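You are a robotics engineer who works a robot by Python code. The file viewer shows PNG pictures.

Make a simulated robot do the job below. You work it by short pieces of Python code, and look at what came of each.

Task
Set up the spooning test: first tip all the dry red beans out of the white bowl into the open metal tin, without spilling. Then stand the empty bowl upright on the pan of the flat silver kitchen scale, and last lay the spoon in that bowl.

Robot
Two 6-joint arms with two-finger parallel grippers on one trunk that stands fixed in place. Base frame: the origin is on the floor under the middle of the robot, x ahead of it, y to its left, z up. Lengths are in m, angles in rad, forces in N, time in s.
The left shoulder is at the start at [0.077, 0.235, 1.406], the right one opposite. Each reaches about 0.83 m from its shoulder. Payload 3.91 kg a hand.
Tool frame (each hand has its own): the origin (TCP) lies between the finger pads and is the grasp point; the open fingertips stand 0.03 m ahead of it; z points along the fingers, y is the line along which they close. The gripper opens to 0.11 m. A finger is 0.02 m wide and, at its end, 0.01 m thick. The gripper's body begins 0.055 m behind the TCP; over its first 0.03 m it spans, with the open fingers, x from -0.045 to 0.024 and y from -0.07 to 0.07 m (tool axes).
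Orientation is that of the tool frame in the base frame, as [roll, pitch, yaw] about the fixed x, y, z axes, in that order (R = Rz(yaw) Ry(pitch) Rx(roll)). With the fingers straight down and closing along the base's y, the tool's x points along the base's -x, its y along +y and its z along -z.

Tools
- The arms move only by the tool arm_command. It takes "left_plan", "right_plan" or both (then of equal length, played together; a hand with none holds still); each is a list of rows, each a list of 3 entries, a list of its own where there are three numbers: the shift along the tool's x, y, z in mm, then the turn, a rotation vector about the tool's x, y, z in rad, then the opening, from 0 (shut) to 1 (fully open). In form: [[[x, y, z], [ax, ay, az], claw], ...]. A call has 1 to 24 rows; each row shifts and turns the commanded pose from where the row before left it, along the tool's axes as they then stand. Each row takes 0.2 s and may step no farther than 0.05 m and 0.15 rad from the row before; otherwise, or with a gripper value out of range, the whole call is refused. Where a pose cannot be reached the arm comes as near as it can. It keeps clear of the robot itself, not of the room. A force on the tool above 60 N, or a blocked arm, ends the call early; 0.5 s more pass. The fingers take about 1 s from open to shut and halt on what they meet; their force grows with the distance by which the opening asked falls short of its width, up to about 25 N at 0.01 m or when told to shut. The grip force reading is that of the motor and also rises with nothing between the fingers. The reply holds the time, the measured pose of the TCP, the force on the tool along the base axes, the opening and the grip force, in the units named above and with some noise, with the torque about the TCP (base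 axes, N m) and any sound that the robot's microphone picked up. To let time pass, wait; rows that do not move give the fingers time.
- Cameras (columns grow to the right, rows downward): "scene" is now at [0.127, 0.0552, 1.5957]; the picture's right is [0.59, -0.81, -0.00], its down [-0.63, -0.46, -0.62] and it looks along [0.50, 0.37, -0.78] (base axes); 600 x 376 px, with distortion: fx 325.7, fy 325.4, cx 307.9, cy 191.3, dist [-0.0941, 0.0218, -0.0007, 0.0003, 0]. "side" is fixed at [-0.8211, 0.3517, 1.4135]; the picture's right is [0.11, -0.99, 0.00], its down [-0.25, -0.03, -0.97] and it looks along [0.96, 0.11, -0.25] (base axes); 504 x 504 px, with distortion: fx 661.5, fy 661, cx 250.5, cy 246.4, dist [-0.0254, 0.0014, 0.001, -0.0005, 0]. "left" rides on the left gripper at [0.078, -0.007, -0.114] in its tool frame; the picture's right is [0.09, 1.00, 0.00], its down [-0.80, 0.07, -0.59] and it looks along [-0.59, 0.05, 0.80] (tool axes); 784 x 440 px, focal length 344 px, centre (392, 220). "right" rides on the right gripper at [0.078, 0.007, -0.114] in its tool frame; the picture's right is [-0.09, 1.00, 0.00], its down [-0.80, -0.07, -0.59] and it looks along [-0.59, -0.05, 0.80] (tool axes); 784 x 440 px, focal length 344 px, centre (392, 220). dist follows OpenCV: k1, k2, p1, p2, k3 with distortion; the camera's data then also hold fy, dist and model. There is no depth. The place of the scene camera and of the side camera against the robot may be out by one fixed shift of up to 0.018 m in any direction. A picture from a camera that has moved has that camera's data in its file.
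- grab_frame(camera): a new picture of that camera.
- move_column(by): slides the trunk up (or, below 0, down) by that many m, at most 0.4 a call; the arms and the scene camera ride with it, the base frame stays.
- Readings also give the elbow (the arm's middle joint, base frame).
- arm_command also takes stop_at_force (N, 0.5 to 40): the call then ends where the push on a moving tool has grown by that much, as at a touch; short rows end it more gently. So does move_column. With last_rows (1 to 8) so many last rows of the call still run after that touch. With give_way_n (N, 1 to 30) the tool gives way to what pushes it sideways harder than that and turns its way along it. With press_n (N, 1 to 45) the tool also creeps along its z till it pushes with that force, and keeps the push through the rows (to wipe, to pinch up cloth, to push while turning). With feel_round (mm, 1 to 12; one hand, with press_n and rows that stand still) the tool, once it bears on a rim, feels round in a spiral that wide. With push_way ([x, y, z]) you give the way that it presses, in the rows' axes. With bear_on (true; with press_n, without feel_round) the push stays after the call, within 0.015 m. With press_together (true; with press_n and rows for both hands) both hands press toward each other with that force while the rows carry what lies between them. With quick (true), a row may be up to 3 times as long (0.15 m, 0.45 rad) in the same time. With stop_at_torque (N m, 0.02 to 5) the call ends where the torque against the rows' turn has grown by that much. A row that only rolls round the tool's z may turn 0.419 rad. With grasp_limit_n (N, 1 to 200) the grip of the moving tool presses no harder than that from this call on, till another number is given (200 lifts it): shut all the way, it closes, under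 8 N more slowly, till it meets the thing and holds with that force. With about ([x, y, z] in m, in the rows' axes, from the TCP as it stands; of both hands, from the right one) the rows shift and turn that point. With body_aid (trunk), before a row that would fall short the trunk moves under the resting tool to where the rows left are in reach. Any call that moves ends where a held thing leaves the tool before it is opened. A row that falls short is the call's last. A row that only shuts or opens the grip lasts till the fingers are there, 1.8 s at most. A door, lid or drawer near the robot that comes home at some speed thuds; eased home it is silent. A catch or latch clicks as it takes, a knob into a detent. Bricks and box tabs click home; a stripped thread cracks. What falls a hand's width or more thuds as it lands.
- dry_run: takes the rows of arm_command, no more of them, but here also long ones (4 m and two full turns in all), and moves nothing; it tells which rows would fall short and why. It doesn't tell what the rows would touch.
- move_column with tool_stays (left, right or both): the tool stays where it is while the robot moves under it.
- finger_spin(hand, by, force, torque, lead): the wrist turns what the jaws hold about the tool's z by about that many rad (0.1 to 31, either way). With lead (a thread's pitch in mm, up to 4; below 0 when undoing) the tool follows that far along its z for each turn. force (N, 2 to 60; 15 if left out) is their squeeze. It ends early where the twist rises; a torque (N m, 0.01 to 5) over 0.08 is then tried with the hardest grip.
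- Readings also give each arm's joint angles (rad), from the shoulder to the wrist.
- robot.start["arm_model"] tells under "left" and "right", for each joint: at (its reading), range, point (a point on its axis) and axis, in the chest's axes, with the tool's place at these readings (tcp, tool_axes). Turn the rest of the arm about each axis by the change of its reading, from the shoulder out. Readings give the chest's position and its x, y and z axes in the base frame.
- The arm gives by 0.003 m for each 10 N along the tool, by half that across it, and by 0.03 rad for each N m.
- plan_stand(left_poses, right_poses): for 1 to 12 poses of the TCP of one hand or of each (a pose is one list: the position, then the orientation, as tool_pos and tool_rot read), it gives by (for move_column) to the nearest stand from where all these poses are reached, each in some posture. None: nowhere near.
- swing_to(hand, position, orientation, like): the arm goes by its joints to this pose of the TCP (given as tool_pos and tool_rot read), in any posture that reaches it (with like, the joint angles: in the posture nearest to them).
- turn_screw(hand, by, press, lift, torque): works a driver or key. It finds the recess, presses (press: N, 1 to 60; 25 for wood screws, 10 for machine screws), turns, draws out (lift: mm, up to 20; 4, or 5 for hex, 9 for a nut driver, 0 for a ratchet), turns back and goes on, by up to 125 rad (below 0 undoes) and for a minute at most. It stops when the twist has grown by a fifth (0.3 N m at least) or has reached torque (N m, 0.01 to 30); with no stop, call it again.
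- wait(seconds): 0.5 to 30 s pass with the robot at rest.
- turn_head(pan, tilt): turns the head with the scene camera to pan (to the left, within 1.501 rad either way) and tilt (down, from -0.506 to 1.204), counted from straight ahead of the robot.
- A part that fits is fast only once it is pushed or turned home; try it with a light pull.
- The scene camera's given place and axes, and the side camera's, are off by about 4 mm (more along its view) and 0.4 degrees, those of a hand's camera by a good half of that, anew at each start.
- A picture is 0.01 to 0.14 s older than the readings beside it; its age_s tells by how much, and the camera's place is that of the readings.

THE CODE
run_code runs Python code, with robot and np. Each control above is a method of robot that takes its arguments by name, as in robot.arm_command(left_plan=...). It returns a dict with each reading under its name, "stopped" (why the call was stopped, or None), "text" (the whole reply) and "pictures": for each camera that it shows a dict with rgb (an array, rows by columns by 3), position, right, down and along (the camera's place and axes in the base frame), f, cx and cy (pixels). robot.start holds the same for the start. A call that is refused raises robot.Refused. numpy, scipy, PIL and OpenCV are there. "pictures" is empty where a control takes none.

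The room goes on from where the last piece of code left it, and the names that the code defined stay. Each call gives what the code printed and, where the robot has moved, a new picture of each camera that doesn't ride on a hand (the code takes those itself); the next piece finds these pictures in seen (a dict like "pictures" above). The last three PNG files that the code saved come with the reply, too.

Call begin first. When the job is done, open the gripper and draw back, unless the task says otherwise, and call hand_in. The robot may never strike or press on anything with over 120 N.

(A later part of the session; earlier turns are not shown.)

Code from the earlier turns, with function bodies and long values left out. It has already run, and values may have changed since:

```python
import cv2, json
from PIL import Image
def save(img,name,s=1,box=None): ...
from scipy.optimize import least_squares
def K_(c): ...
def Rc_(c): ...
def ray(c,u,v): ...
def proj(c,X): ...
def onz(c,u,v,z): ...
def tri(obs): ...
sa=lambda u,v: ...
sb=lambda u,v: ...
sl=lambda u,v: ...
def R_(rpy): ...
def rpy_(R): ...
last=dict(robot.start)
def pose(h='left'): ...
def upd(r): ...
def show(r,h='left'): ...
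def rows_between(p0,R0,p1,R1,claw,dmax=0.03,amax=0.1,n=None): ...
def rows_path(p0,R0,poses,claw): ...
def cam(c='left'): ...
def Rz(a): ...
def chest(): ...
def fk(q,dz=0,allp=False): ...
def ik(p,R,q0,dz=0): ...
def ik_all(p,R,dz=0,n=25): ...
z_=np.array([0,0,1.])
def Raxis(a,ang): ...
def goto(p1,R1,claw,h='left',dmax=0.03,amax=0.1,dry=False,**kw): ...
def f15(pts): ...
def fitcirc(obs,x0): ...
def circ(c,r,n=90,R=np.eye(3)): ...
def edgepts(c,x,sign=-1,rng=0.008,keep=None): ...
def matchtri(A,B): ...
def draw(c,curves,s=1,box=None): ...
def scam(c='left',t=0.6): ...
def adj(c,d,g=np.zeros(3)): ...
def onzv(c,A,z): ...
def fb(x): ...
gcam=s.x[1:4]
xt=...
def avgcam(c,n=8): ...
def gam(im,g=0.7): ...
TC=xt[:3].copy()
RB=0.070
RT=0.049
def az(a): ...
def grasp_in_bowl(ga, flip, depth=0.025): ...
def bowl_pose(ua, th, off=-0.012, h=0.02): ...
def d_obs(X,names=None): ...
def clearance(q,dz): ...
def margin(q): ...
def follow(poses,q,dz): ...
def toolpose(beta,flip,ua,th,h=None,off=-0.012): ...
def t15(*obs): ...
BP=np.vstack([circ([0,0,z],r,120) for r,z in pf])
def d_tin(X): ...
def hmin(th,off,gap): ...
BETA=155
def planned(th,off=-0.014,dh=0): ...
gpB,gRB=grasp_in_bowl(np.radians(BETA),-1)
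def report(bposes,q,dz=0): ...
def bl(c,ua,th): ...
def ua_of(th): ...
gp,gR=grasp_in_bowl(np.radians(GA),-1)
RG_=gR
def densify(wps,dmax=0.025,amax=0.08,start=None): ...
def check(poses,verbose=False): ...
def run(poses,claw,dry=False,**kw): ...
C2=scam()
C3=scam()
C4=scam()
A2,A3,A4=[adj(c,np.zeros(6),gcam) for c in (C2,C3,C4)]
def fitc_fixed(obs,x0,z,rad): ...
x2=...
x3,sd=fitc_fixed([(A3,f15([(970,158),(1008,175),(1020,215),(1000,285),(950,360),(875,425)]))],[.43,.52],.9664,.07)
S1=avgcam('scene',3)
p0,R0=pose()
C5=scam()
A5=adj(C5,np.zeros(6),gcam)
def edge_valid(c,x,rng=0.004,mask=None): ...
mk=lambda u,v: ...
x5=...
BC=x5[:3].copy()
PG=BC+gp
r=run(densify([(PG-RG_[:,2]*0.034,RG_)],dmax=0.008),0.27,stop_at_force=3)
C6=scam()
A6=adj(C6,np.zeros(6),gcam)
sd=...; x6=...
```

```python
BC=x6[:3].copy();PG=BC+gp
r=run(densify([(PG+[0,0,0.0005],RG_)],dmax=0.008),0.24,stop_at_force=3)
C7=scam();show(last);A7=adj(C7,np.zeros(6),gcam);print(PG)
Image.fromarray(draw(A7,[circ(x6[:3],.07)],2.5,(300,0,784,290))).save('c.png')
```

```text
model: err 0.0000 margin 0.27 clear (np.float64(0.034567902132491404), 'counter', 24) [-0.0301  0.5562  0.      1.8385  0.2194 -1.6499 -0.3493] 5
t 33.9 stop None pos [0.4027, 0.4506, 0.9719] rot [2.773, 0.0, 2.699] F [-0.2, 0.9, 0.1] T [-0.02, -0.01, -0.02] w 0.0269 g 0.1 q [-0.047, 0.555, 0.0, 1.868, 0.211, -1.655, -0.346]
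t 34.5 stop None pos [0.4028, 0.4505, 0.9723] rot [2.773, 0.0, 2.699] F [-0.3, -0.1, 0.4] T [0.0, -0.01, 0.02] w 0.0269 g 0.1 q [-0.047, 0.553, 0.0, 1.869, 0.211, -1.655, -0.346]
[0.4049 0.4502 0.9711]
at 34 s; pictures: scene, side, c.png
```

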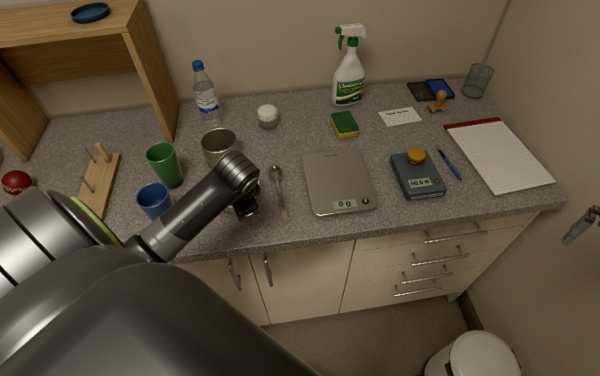

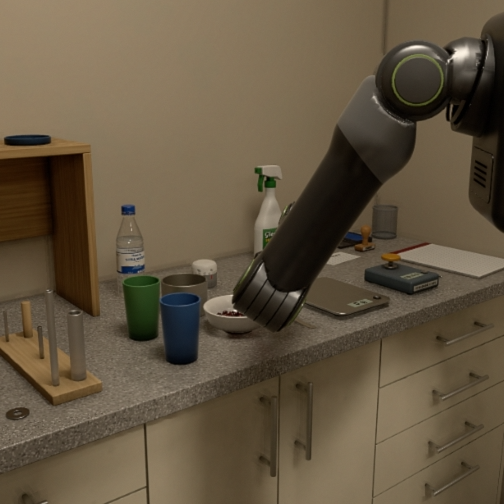

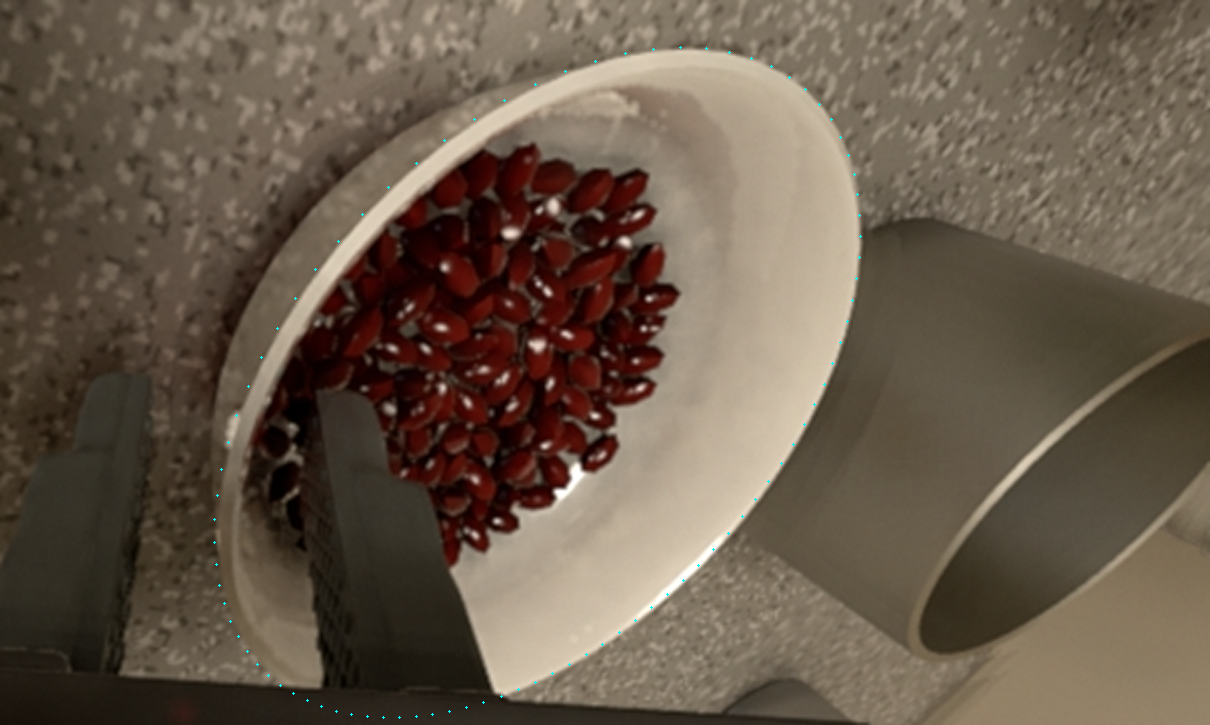

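```python
Z=[0,0,0]
r=upd(robot.arm_command(left_plan=[[Z,Z,c] for c in (0.2,0.16,0.12,0.08,0.04,0.0,0,0)]));show(r)
C8=scam();show(last);A8=adj(C8,np.zeros(6),gcam)
Image.fromarray(draw(A8,[circ(x6[:3],.07)],2.5,(300,0,784,290))).save('c.png')
```

```text
t 42.8 stop None pos [0.4036, 0.4524, 0.9722] rot [2.774, 0.0, 2.697] F [0.6, -0.2, 0.3] T [-0.01, 0.02, -0.05] w 0.0063 g 3.4 q [-0.047, 0.557, 0.0, 1.869, 0.218, -1.656, -0.346]
t 43.4 stop None pos [0.4036, 0.4524, 0.9722] rot [2.774, 0.0, 2.697] F [1.4, 0.5, 0.6] T [-0.01, -0.01, -0.03] w 0.0063 g 3.6 q [-0.047, 0.557, 0.0, 1.869, 0.218, -1.656, -0.346]
at 43 s; pictures: scene, side, c.png
```

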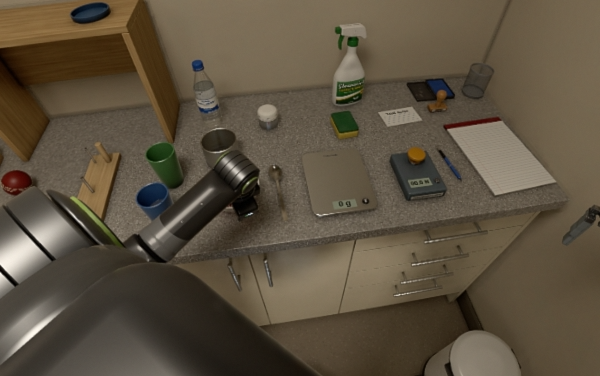

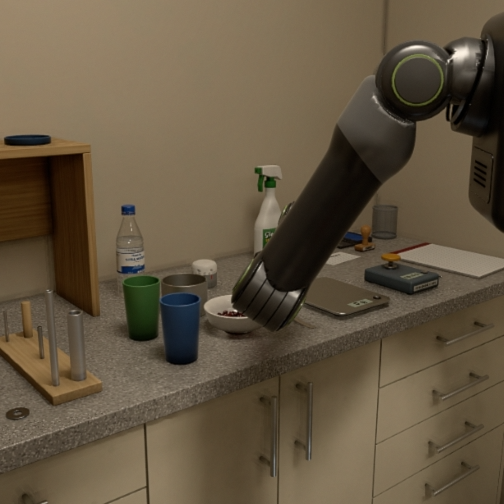

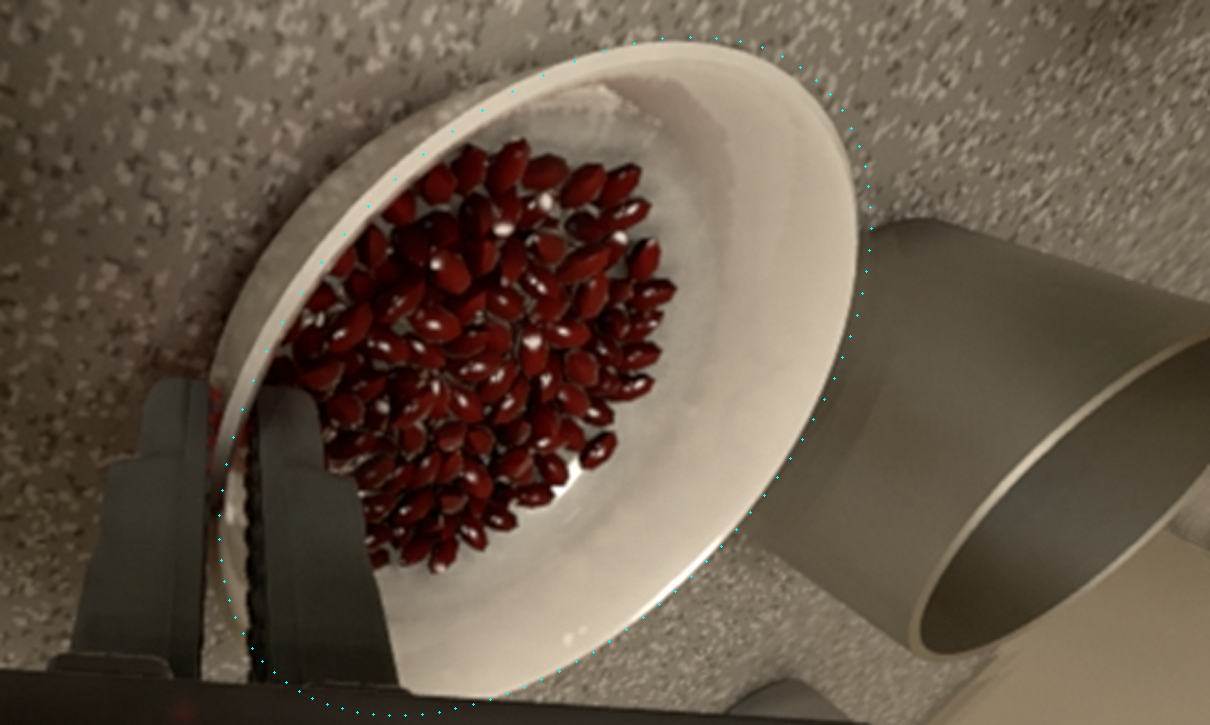

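```python
print(r['text'])
r=upd(robot.arm_command(left_plan=[[Z,Z,0]]*3,grasp_limit_n=200));show(r)
r=upd(robot.wait(seconds=1));show(r)
```

```text
time_s: 42.8
left_tool_pos: [0.4036, 0.4524, 0.9722]
left_tool_rot: [2.774, 0.0, 2.697]
left_ft_force: [0.6, -0.2, 0.3]
left_mean force: [0.61, 0.33, 0.3]
left_wrist_torque: [-0.01, 0.02, -0.05]
left_width: 0.0063
left_grip_force: 3.4
left_joint angles: [-0.047, 0.557, 0.0, 1.869, 0.218, -1.656, -0.346]
left_elbow: [0.0855, 0.4204, 1.1092]
right_tool_pos: [0.6408, -0.2336, 1.1157]
right_tool_rot: [-3.141, -0.001, 3.141]
right_ft_force: [-0.2, 0.7, -0.5]
right_mean force: [-0.02, 0.06, 0.15]
right_wrist_torque: [-0.01, -0.01, -0.01]
right_width: 0.1102
right_grip_force: 0.0
right_joint angles: [0.853, 0.199, 0.0, 1.194, 0.239, -2.025, 0.147]
right_elbow: [0.3703, -0.2697, 1.2002]
left joints allow a turn about the tool's z of: [2.618, -3.316]
trunk travel left (down, up): [-0.901, 0.039]
chest position: [0.0049, 0.0003, 1.4057]
chest axes: [[1.0, 0.0, -0.004], [0.0, 1.0, -0.0009], [0.004, 0.0009, 1.0]]
head pan, tilt: [0.628, 0.894]
t 44.1 stop None pos [0.4036, 0.4524, 0.9722] rot [2.774, 0.0, 2.697] F [1.2, 0.1, -0.2] T [-0.03, -0.01, 0.0] w 0.0063 g 2.5 q [-0.047, 0.557, 0.0, 1.869, 0.218, -1.656, -0.346]
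t 45.1 stop None pos [0.4036, 0.4524, 0.9722] rot [2.774, 0.0, 2.697] F [0.5, 0.4, 0.1] T [-0.01, 0.03, -0.07] w 0.0063 g 3.3 q [-0.047, 0.557, 0.0, 1.869, 0.218, -1.656, -0.346]
at 45 s; pictures: scene, side
```

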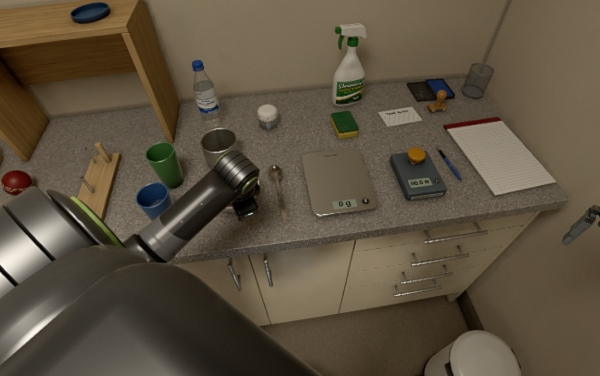

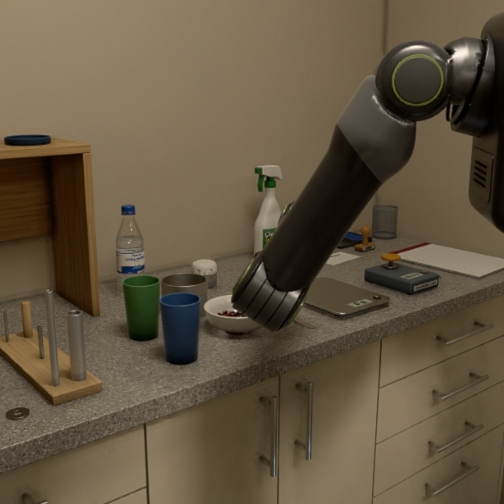

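```python
r=upd(robot.arm_command(left_plan=[[Z,Z,0.14]]*2));show(r)
r=upd(robot.arm_command(left_plan=[[Z,Z,0]]*4));show(r)
C8=scam();show(last);A8=adj(C8,np.zeros(6),gcam)
Image.fromarray(draw(A8,[circ(x6[:3],.07)],2.5,(300,0,784,290))).save('c.png')
```

```text
t 46.1 stop None pos [0.4038, 0.4527, 0.9722] rot [2.774, 0.004, 2.698] F [-0.9, -0.4, -0.3] T [0.0, -0.02, -0.03] w 0.0154 g 0.1 q [-0.045, 0.559, 0.0, 1.868, 0.22, -1.656, -0.346]
t 47.7 stop None pos [0.4037, 0.4524, 0.9719] rot [2.78, -0.001, 2.698] F [-0.2, -0.5, 1.2] T [-0.13, 0.06, 0.01] w 0.0061 g 24.9 q [-0.044, 0.56, 0.0, 1.866, 0.225, -1.66, -0.347]
t 48.3 stop None pos [0.4037, 0.4524, 0.9719] rot [2.78, -0.001, 2.698] F [-0.3, -0.7, -0.1] T [-0.04, 0.11, 0.0] w 0.0061 g 25.5 q [-0.044, 0.56, 0.0, 1.866, 0.225, -1.658, -0.347]
at 48 s; pictures: scene, side, c.png
```

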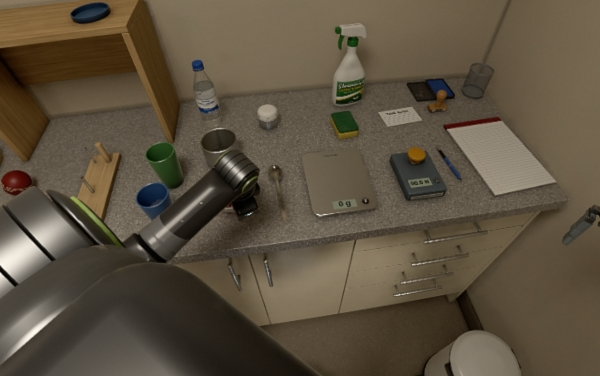

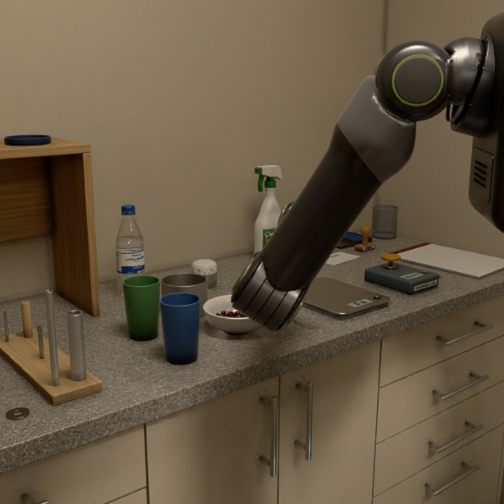

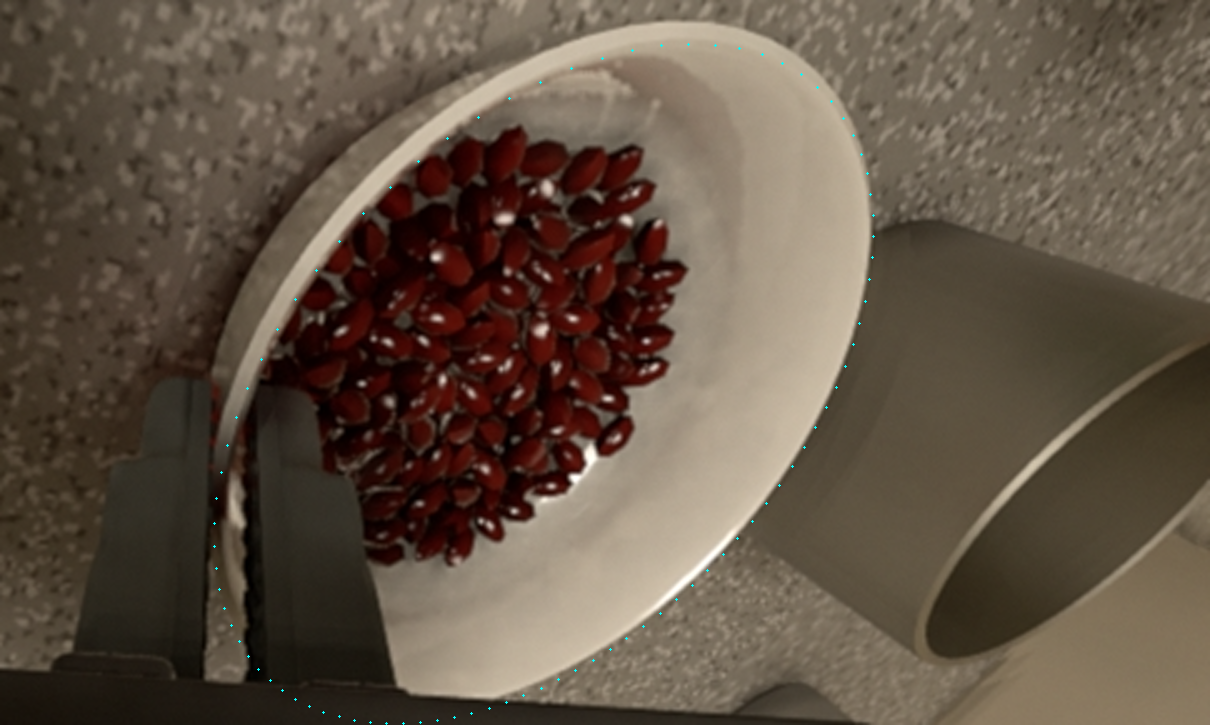

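```python
p0,R0=pose()
r=run(densify([(p0+[-0.004,-0.006,0.03],R0)],dmax=0.005),0)
C9=scam(t=1.0);show(last);A9=adj(C9,np.zeros(6),gcam)
def toolcam(A):
    p,R=pose();c=dict(A);c['position']=R.T@(A['position']-p)
    for k in('right','down','along'): c[k]=R.T@A[k]
    return c
def Rn(nv):
    nv=nv/np.linalg.norm(nv);a=np.cross(z_,nv);s=np.linalg.norm(a)
    return np.eye(3) if s<1e-9 else Raxis(a,np.arctan2(s,nv[2]))
def rim_fit(A,c0,n0,rad=0.07,mask=None,its=3,rng=0.004):
    g=cv2.GaussianBlur(cv2.cvtColor(A['rgb'],cv2.COLOR_RGB2GRAY).astype(np.float32),(0,0),0.7)
    c,nv=np.array(c0),np.array(n0)
    for it in range(its):
        Rr=Rn(nv);pts=[]
        for a in np.linspace(0,2*np.pi,120,endpoint=False):
            d=Rr@az(a);uv=proj(A,c+np.outer(rad+np.linspace(-rng,rng,49),d))
            if uv.min()<2 or uv[:,0].max()>780 or uv[:,1].max()>268 or (mask and not mask(*uv[24])): continue
            pr=cv2.remap(g,uv[:,0].astype(np.float32)[None],uv[:,1].astype(np.float32)[None],cv2.INTER_LINEAR)[0]
            pts.append(uv[np.argmin(np.gradient(pr))])
        D=np.array([ray(A,*p)[1] for p in pts]);o=A['position']
        def f(x):
            nn=Rr@np.array([x[3],x[4],1]);nn/=np.linalg.norm(nn)
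            X=o+D*(((x[:3]-o)@nn)/(D@nn))[:,None]
            return np.linalg.norm(X-x[:3],axis=1)-rad
        s=least_squares(f,np.r_[c,0,0],loss='soft_l1',f_scale=0.0005,x_scale=[.001]*3+[.01]*2)
        c=s.x[:3];nv=Rr@np.array([s.x[3],s.x[4],1]);nv/=np.linalg.norm(nv);rng=max(rng*.6,0.002)
    return c,nv,np.std(s.fun),len(pts)
p1,R1=pose()
mk2=lambda u,v: not(u<470 and v>140)
c9,n9,sd,npts=rim_fit(A9,BC+(p1-p0),z_,mask=mk2,its=4,rng=0.007);print(c9,n9,sd,npts,np.degrees(np.arccos(n9[2])))
print('in tool',R1.T@(c9-p1),R1.T@n9,'nominal',-gR.T@gp,gR.T@z_)
Image.fromarray(draw(A9,[circ(c9,.07,R=Rn(n9))],2.5,(300,0,784,290))).save('c.png')
```

```text
model: err 0.0000 margin 0.27 clear (np.float64(0.03918572091925522), 'counter', 24) [-0.0266  0.6047  0.      1.9315  0.2758 -1.7397 -0.3184] 7
t 50.0 stop None pos [0.3986, 0.4458, 1.0028] rot [2.771, 0.003, 2.7] F [0.5, -0.5, -3.6] T [-0.18, 0.09, 0.01] w 0.0061 g 25.5 q [-0.044, 0.592, 0.0, 1.965, 0.251, -1.751, -0.312]
t 51.0 stop None pos [0.3986, 0.446, 1.0023] rot [2.771, 0.002, 2.7] F [0.4, -0.1, -2.8] T [-0.18, 0.1, 0.04] w 0.0061 g 25.6 q [-0.044, 0.59, 0.0, 1.965, 0.251, -1.751, -0.314]
[0.4277 0.5075 0.9944] [-0.0294 -0.0135  0.9995] 0.000249855123344579 72 1.852805329082535
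in tool [0.     0.0605 0.032 ] [ 0.0188  0.3389 -0.9406] nominal [0.     0.0635 0.0294] [ 0.      0.3584 -0.9336]
at 51 s; pictures: scene, side, c.png
```

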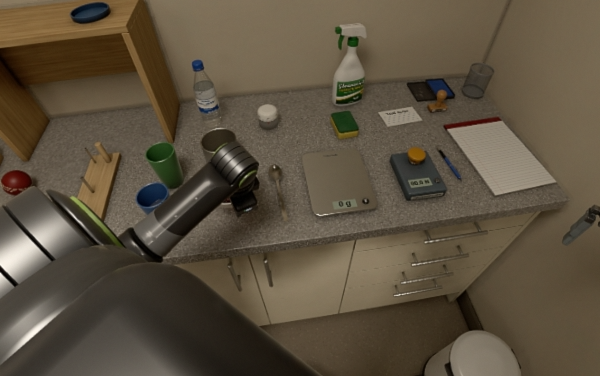

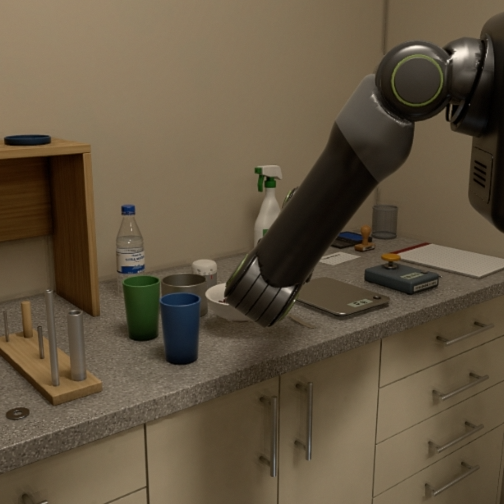

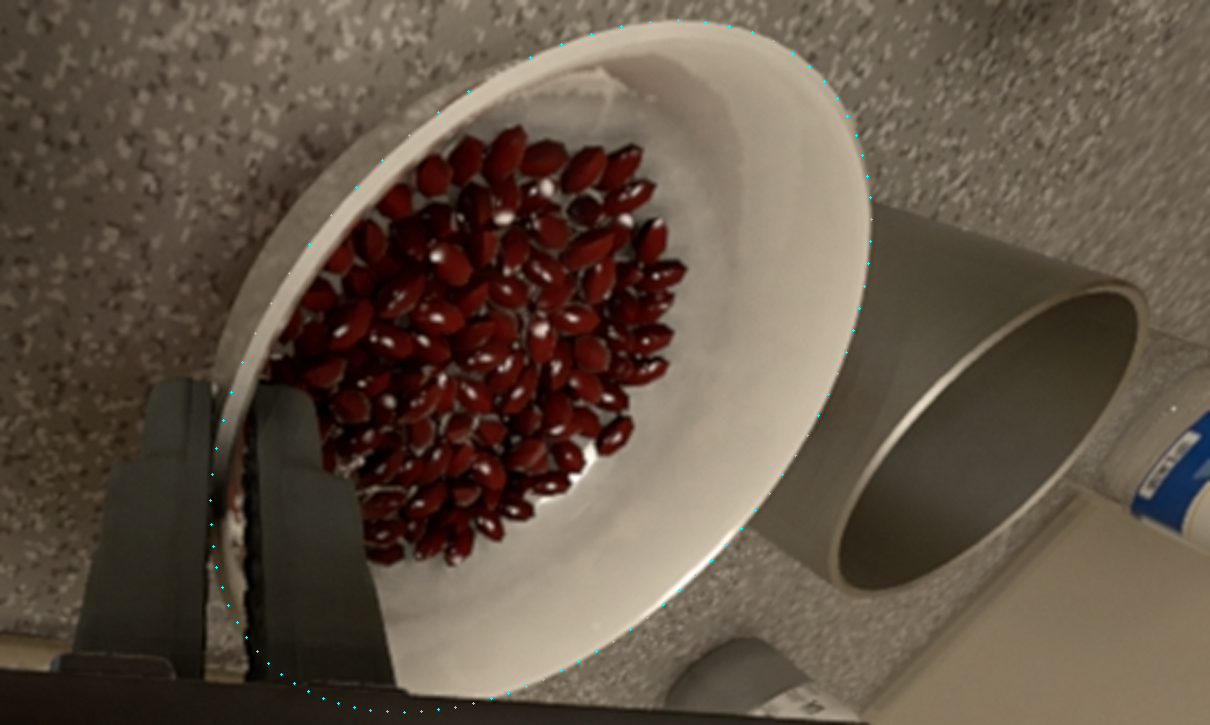

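```python
ct=R1.T@(c9-p1);nt=R1.T@n9
def set_grasp(ct,nt):
    global gpB,gRB
    g=-ct-nt*(-ct@nt);g/=np.linalg.norm(g)
    xb_=Raxis(nt,-np.radians(BETA))@g
    Rtb=np.c_[xb_,np.cross(nt,xb_),nt]   # bowl axes in tool
    gRB=Rtb.T;gpB=-Rtb.T@ct
set_grasp(ct,nt)
def tool_of(b): return b[0]+b[1]@gpB,b[1]@gRB
def bowl_now():
    p,R=pose();bR=R@gRB.T;return p-bR@gpB,bR
def bowl_state():
    bp,bR=bowl_now();lip=bp+bR[:,0]*RB
    th=np.degrees(np.arctan2(-bR[2,0],bR[2,2]));ua=np.degrees(np.arctan2(-bR[0,1],bR[1,1]))%360
    u=az(np.radians(ua));d=lip-TC
    print('tilt %.1f ua %.1f roll %.1f lip along %.4f side %.4f h %.4f gap %.4f'%(th,ua,np.degrees(np.arcsin(bR[2,1])),d@u,d@np.cross(z_,u),d[2],d_tin(bp+BP@bR.T).min()))
bowl_state()
L=[('a',bl([.435,.505,1.035],92,7)),('b',bl([.46,.51,1.065],108,16)),('c',bl([.52,.555,1.072],132,20)),('d',planned(20,dh=.012))]
report(L,np.array(last['left_joint angles']))
poses=densify([tool_of(b) for _,b in L],dmax=0.008,amax=0.04)
print(len(poses),min(d_tin((p-(R@gRB.T)@gpB)+BP@(R@gRB.T).T).min() for p,R in poses))
r=run(poses,0)
C10=scam();show(last);bowl_state();A10=adj(C10,np.zeros(6),gcam)
bp,bR=bowl_now()
Image.fromarray(draw(A10,[circ(bp,.07,R=bR),circ(TC,RT)],1.5)).save('c.png')
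```

```text
tilt -0.8 ua 89.8 roll -1.7 lip along -0.0638 side 0.0935 h 0.0044 gap 0.0442
a [ 0.0469  0.7677  0.      1.9743  0.5852 -1.8358 -0.1654] err 0.0000 marg 0.17 arm 0.115 counter bowl 0.065 counter tin 0.054
b [ 0.203   0.8463  0.      1.8525  0.805  -1.8615  0.1313] err 0.0000 marg 0.15 arm 0.131 peg bowl 0.090 blue tin 0.056
c [ 0.4557  0.8042  0.      1.445   0.7234 -1.8117  0.3147] err 0.0000 marg 0.20 arm 0.134 blue bowl 0.093 green tin 0.029
d [ 0.763   0.724   0.      0.8759  0.5206 -1.6438  0.271 ] err 0.0000 marg 0.36 arm 0.141 bottle bowl 0.078 timer tin 0.021
41 0.02038278436818811
model: err 0.0000 margin 0.15 clear (np.float64(0.07240325798169757), 'counter', 24) [ 0.763   0.724   0.      0.8759  0.5206 -1.6438  0.271 ] 41
t 60.5 stop None pos [0.6154, 0.5413, 1.0947] rot [3.106, 0.126, -2.606] F [0.4, 0.0, -2.3] T [-0.13, -0.05, 0.04] w 0.0061 g 24.8 q [0.738, 0.728, 0.0, 0.937, 0.529, -1.674, 0.29]
t 61.1 stop None pos [0.6155, 0.5406, 1.0936] rot [3.106, 0.126, -2.606] F [0.0, 0.3, -2.8] T [-0.16, -0.08, 0.01] w 0.0061 g 25.1 q [0.735, 0.728, 0.0, 0.941, 0.529, -1.674, 0.291]
tilt 19.6 ua 144.9 roll -0.1 lip along -0.0140 side -0.0006 h 0.0496 gap 0.0192
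at 61 s; pictures: scene, side, c.png
```

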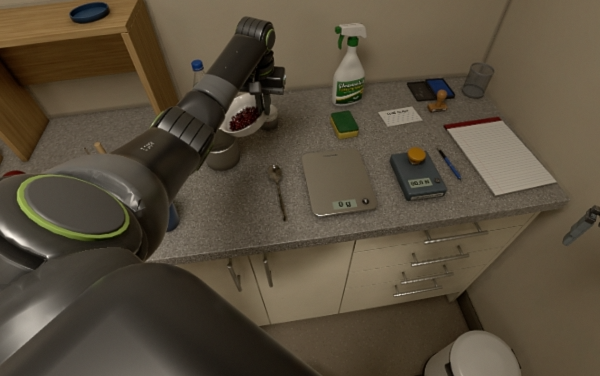

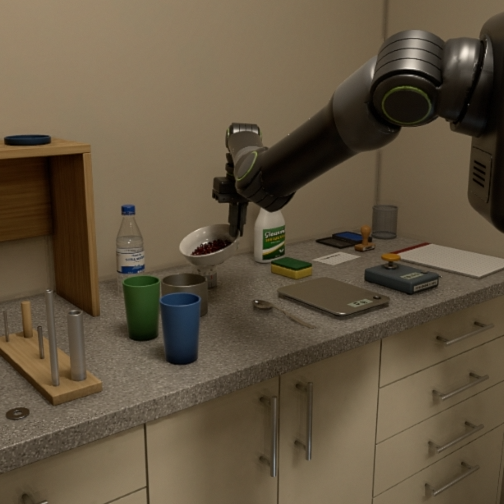

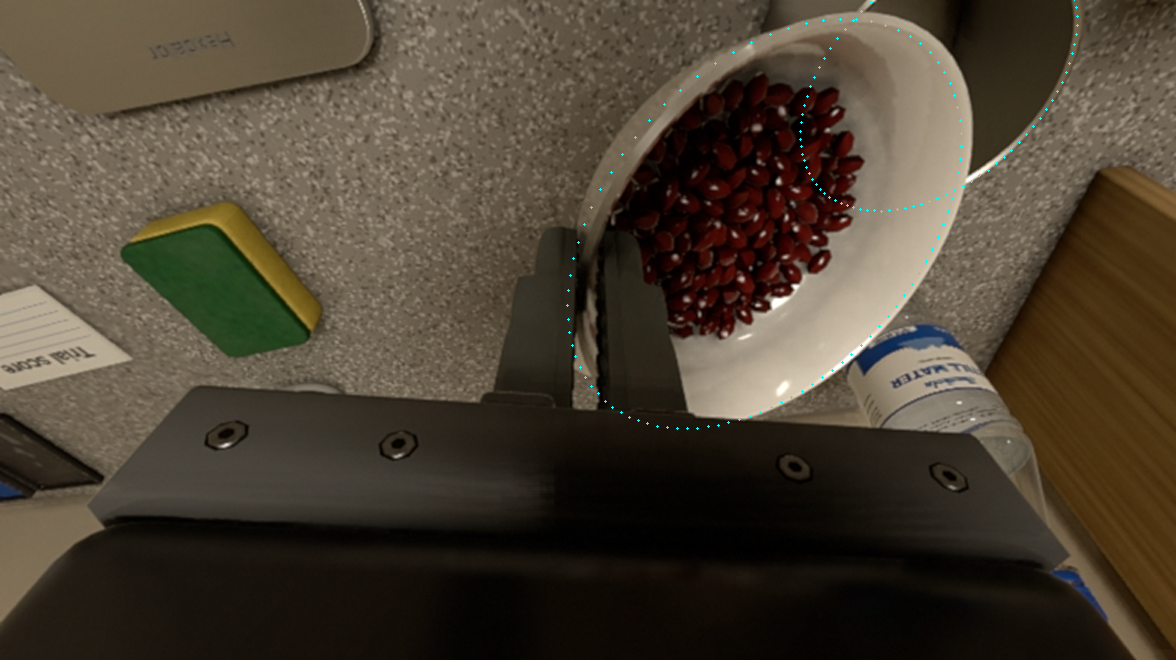

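```python
print('now',toolcam(C10)['position'],toolcam(C10)['along'])
print('C9',R1.T@(C9['position']-p1),R1.T@C9['along'])
for i in range(3):
    c=scam(t=0.5);print(toolcam(c)['position'],toolcam(c)['along'],pose()[0],c['position'])
D2=avgcam('side',5);save(gam(D2['rgb']),'a.png',8,(145,205,275,330))
```

```text
now [ 0.0777 -0.0059 -0.1139] [-0.5902  0.0508  0.8058]
C9 [ 0.0765 -0.0081 -0.1131] [-0.5919  0.05    0.8044]
[ 0.0777 -0.0058 -0.1139] [-0.59    0.0505  0.8058] [0.6155 0.5404 1.0935] [0.542  0.4853 1.1965]
[ 0.0777 -0.0058 -0.1139] [-0.5899  0.0504  0.8059] [0.6155 0.5404 1.0935] [0.542  0.4853 1.1965]
[ 0.0777 -0.0058 -0.1139] [-0.5899  0.0504  0.8059] [0.6155 0.5404 1.0935] [0.542  0.4853 1.1965]
at 63 s; pictures: scene, side, a.png
```

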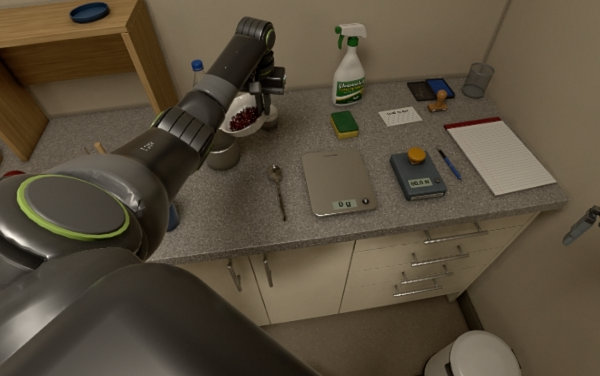

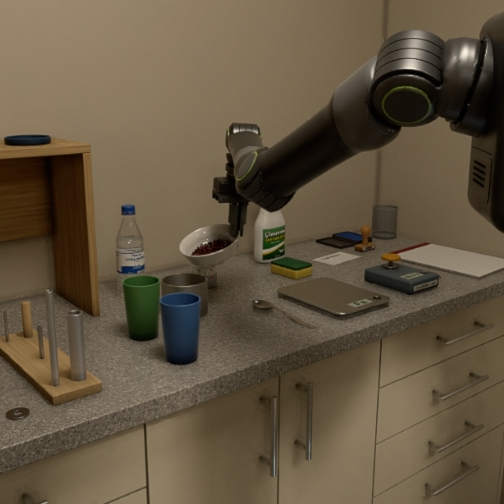

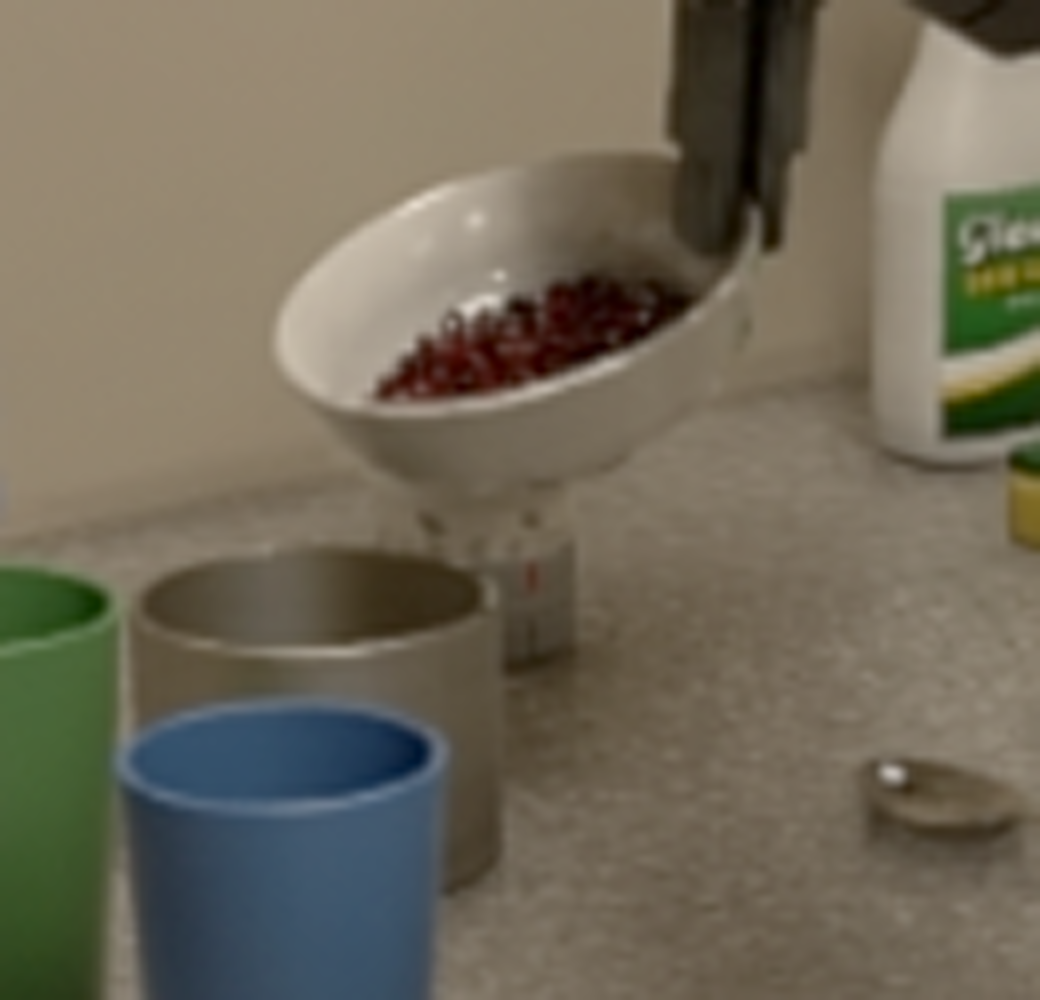

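```python
def refit(A):
    bp,bR=bowl_now();c,nv,sd,n=rim_fit(A,bp,bR[:,2],mask=mk2,its=3,rng=0.004)
    p,R=pose();print('in tool',R.T@(c-p),R.T@nv,round(sd,5),n);return R.T@(c-p),R.T@nv
A10=adj(c,np.zeros(6),gcam)
ct2,nt2=refit(A10);set_grasp((ct+ct2)/2,nt2);bowl_state()
def dh_of(th): return np.interp(th,[20,45],[.012,0])
def tilt_to(th0,th1,step,**kw):
    n=int(np.ceil(abs(th1-th0)/step));ths=np.linspace(th0,th1,n+1)[1:]
    return run([tool_of(planned(t,dh=dh_of(t))) for t in ths],0,**kw)
def look(name='c.png',t=0.6,ov=True):
    global Cl
    Cl=adj(scam(t=t),np.zeros(6),gcam);show(last);bowl_state()
    Image.fromarray(draw(Cl,[circ(TC,RT,45)] if ov else [],2.5,(340,0,784,290))).save(name)
    D=avgcam('side',3);a=cv2.resize(gam(D['rgb'])[205:335,135:275],None,fx=6,fy=6,interpolation=cv2.INTER_CUBIC)
    S=avgcam('scene',3);b=cv2.resize(gam(S['rgb'])[70:200,160:300],None,fx=6,fy=6,interpolation=cv2.INTER_CUBIC)
    Image.fromarray(np.hstack([a,b])).save('a.png')
r=tilt_to(20,40,0.85)
look()
```

```text
in tool [0.0024 0.0558 0.0238] [-0.0164  0.3256 -0.9454] 0.00062 67
tilt 18.0 ua 145.2 roll 1.6 lip along -0.0150 side 0.0032 h 0.0552 gap 0.0238
model: err 0.0000 margin 0.40 clear (np.float64(0.09784271618283362), 'bottle', 8) [ 0.6621  0.8447  0.      0.895   0.6747 -1.2937  0.8454] 24
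t 68.0 stop None pos [0.6286, 0.6131, 1.1075] rot [-2.823, 0.295, -1.918] F [0.5, -1.0, -3.0] T [-0.09, -0.07, 0.02] w 0.0056 g 24.8 q [0.635, 0.859, 0.0, 0.953, 0.688, -1.316, 0.874]
t 68.6 stop None pos [0.6286, 0.6131, 1.1074] rot [-2.823, 0.295, -1.918] F [0.1, -0.2, -3.9] T [-0.09, -0.09, 0.01] w 0.0058 g 24.8 q [0.635, 0.859, 0.0, 0.953, 0.689, -1.316, 0.873]
tilt 40.0 ua 180.0 roll 0.2 lip along -0.0137 side 0.0011 h 0.0284 gap 0.0125
at 69 s; pictures: scene, side, c.png, a.png
```

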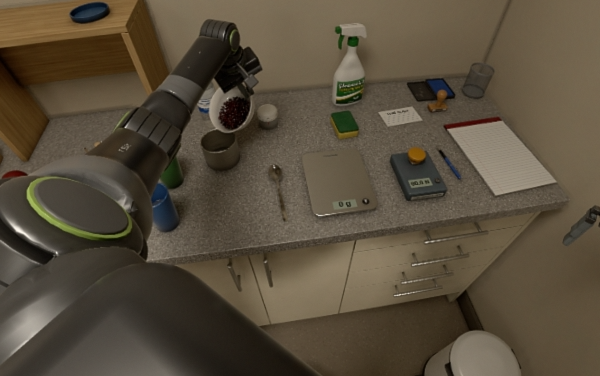

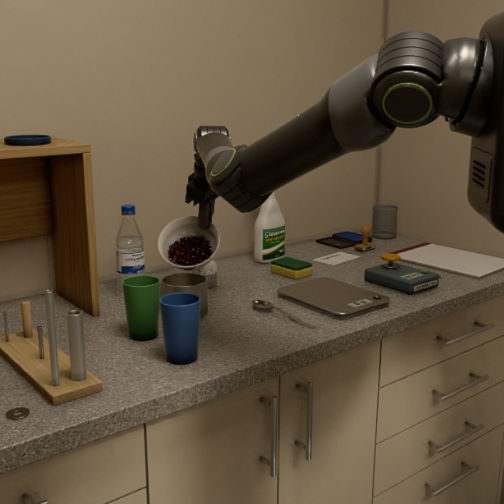

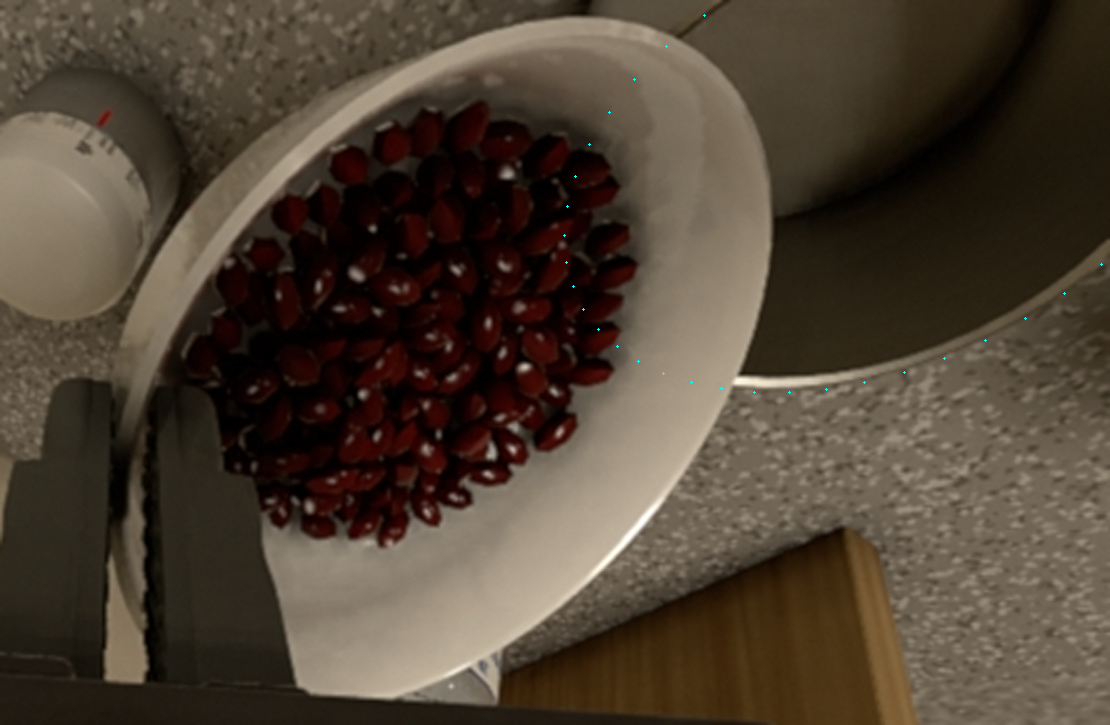

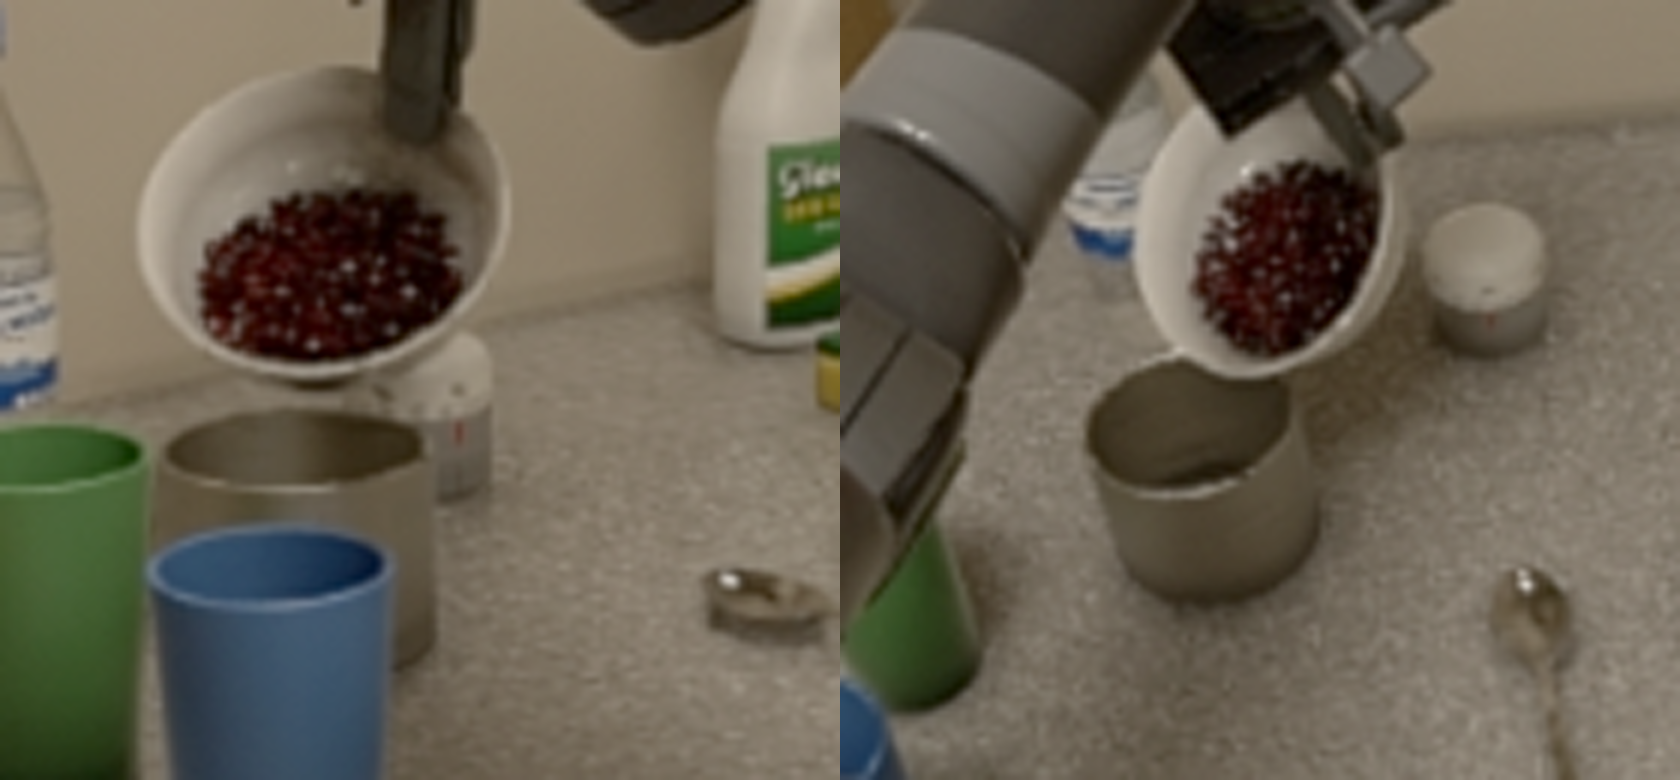

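```python
# bowl fixed in hand-camera frame, from the clean fit
cb_cam=Rc_(A9)@(c9-A9['position']);nb_cam=Rc_(A9)@n9
def bowl_cam(A): return A['position']+Rc_(A).T@cb_cam,Rc_(A).T@nb_cam
cH,nH=bowl_cam(Cl);bp,bR=bowl_now()
print('handcam',cH,nH,'model',bp,bR[:,2])
sd_=lambda pts:[(135+(u+.5)/6-.5,205+(v+.5)/6-.5) for u,v in pts]
sc_=lambda pts:[(160+(u-840+.5)/6-.5,70+(v+.5)/6-.5) for u,v in pts]
OB=[(seen['side'],sd_([(138,230),(160,155),(230,90),(330,68),(490,140),(512,210),(490,290),(420,355),(320,381),(220,358),(160,300)]),sd_([(156,455),(200,420),(297,409),(390,422),(435,455),(400,481),(300,493),(200,484)])),
    (seen['scene'],sc_([(1133,240),(1145,175),(1185,112),(1150,315),(1200,368),(1255,379),(1320,355),(1370,290),(1392,220)]),sc_([(1086,432),(1115,378),(1170,354),(1297,410),(1275,462),(1220,495),(1160,502),(1105,478)]))]
def f(x):
    out=[]
    for i,(c_,pb,pt) in enumerate(OB):
        sh=x[3+2*i:5+2*i]
        for pts,X in((pb,circ(x[:3],.07,1500,Rn(nH))),(pt,circ(TC,.05,1500))):
            uv=proj(c_,X)+sh
            out+= [np.linalg.norm(uv-p,axis=1).min() for p in pts]
    return out
s=least_squares(f,np.r_[cH,-3,-2,-1,-1],x_scale=[.001]*3+[1]*4,diff_step=None);print('fixed cams',s.x,np.sqrt(np.mean(np.square(s.fun))))
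Image.fromarray(draw(Cl,[circ(cH,.07,R=Rn(nH))],2.5,(340,0,784,290))).save('c.png')
```

```text
handcam [0.587  0.6422 1.0601] [-0.6635 -0.0235  0.7477] model [0.5889 0.6401 1.0642] [-0.6426  0.0032  0.7662]
fixed cams [ 0.5846  0.642   1.0619 -4.2415  0.1939 -0.9763  0.0971] 0.4420839721963366
at 69 s; pictures: c.png
```

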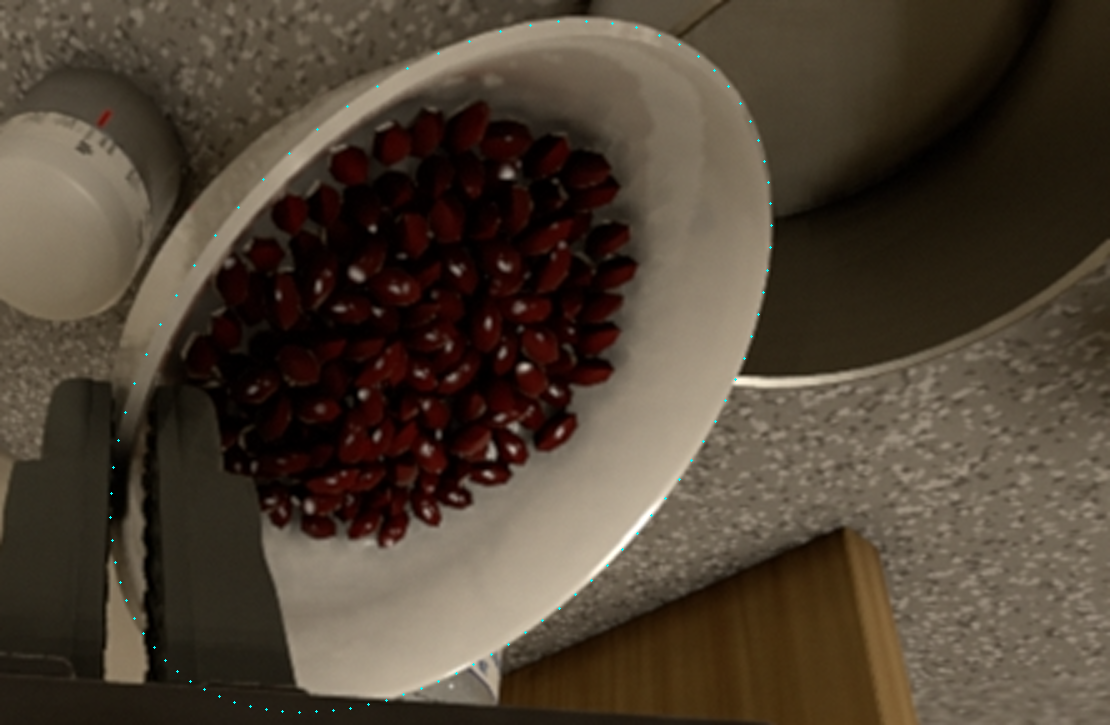

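```python
p,R=pose();cc=(cH+s.x[:3])/2
set_grasp(R.T@(cc-p),R.T@nH);print(R.T@(cc-p),R.T@nH);bowl_state()
r=tilt_to(41,50,0.4);bowl_state()
r=tilt_to(50,55,0.3)
look()
```

```text
[0.0014 0.0627 0.03  ] [ 0.0198  0.3382 -0.9408]
tilt 41.6 ua 181.2 roll -0.8 lip along -0.0119 side -0.0004 h 0.0236 gap 0.0086
model: err 0.0000 margin 0.71 clear (np.float64(0.09475630240041384), 'bottle', 24) [ 0.5779  0.8808  0.      0.999   0.6057 -1.1932  1.2054] 23
t 73.5 stop None pos [0.6196, 0.6436, 1.1125] rot [-2.674, 0.329, -1.582] F [0.6, 0.0, -2.7] T [-0.08, -0.06, 0.02] w 0.0058 g 25.2 q [0.559, 0.892, 0.0, 1.033, 0.618, -1.203, 1.218]
tilt 49.9 ua 197.8 roll 0.1 lip along -0.0140 side -0.0014 h 0.0155 gap 0.0056
model: err 0.0000 margin 0.82 clear (np.float64(0.08881153362965495), 'bottle', 24) [ 0.5051  0.8972  0.      1.1004  0.5448 -1.1491  1.3849] 17
t 77.4 stop None pos [0.6115, 0.6482, 1.1216] rot [-2.582, 0.366, -1.442] F [0.2, -0.1, -3.0] T [-0.07, -0.04, 0.0] w 0.0056 g 25.5 q [0.485, 0.908, 0.0, 1.147, 0.541, -1.164, 1.41]
t 78.0 stop None pos [0.6116, 0.648, 1.1213] rot [-2.583, 0.365, -1.442] F [0.4, 0.0, -3.5] T [-0.1, -0.06, -0.01] w 0.0058 g 25.2 q [0.485, 0.908, 0.0, 1.145, 0.541, -1.164, 1.41]
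tilt 55.2 ua 204.1 roll -0.3 lip along -0.0151 side 0.0005 h 0.0176 gap 0.0104
at 78 s; pictures: scene, side, c.png, a.png
```

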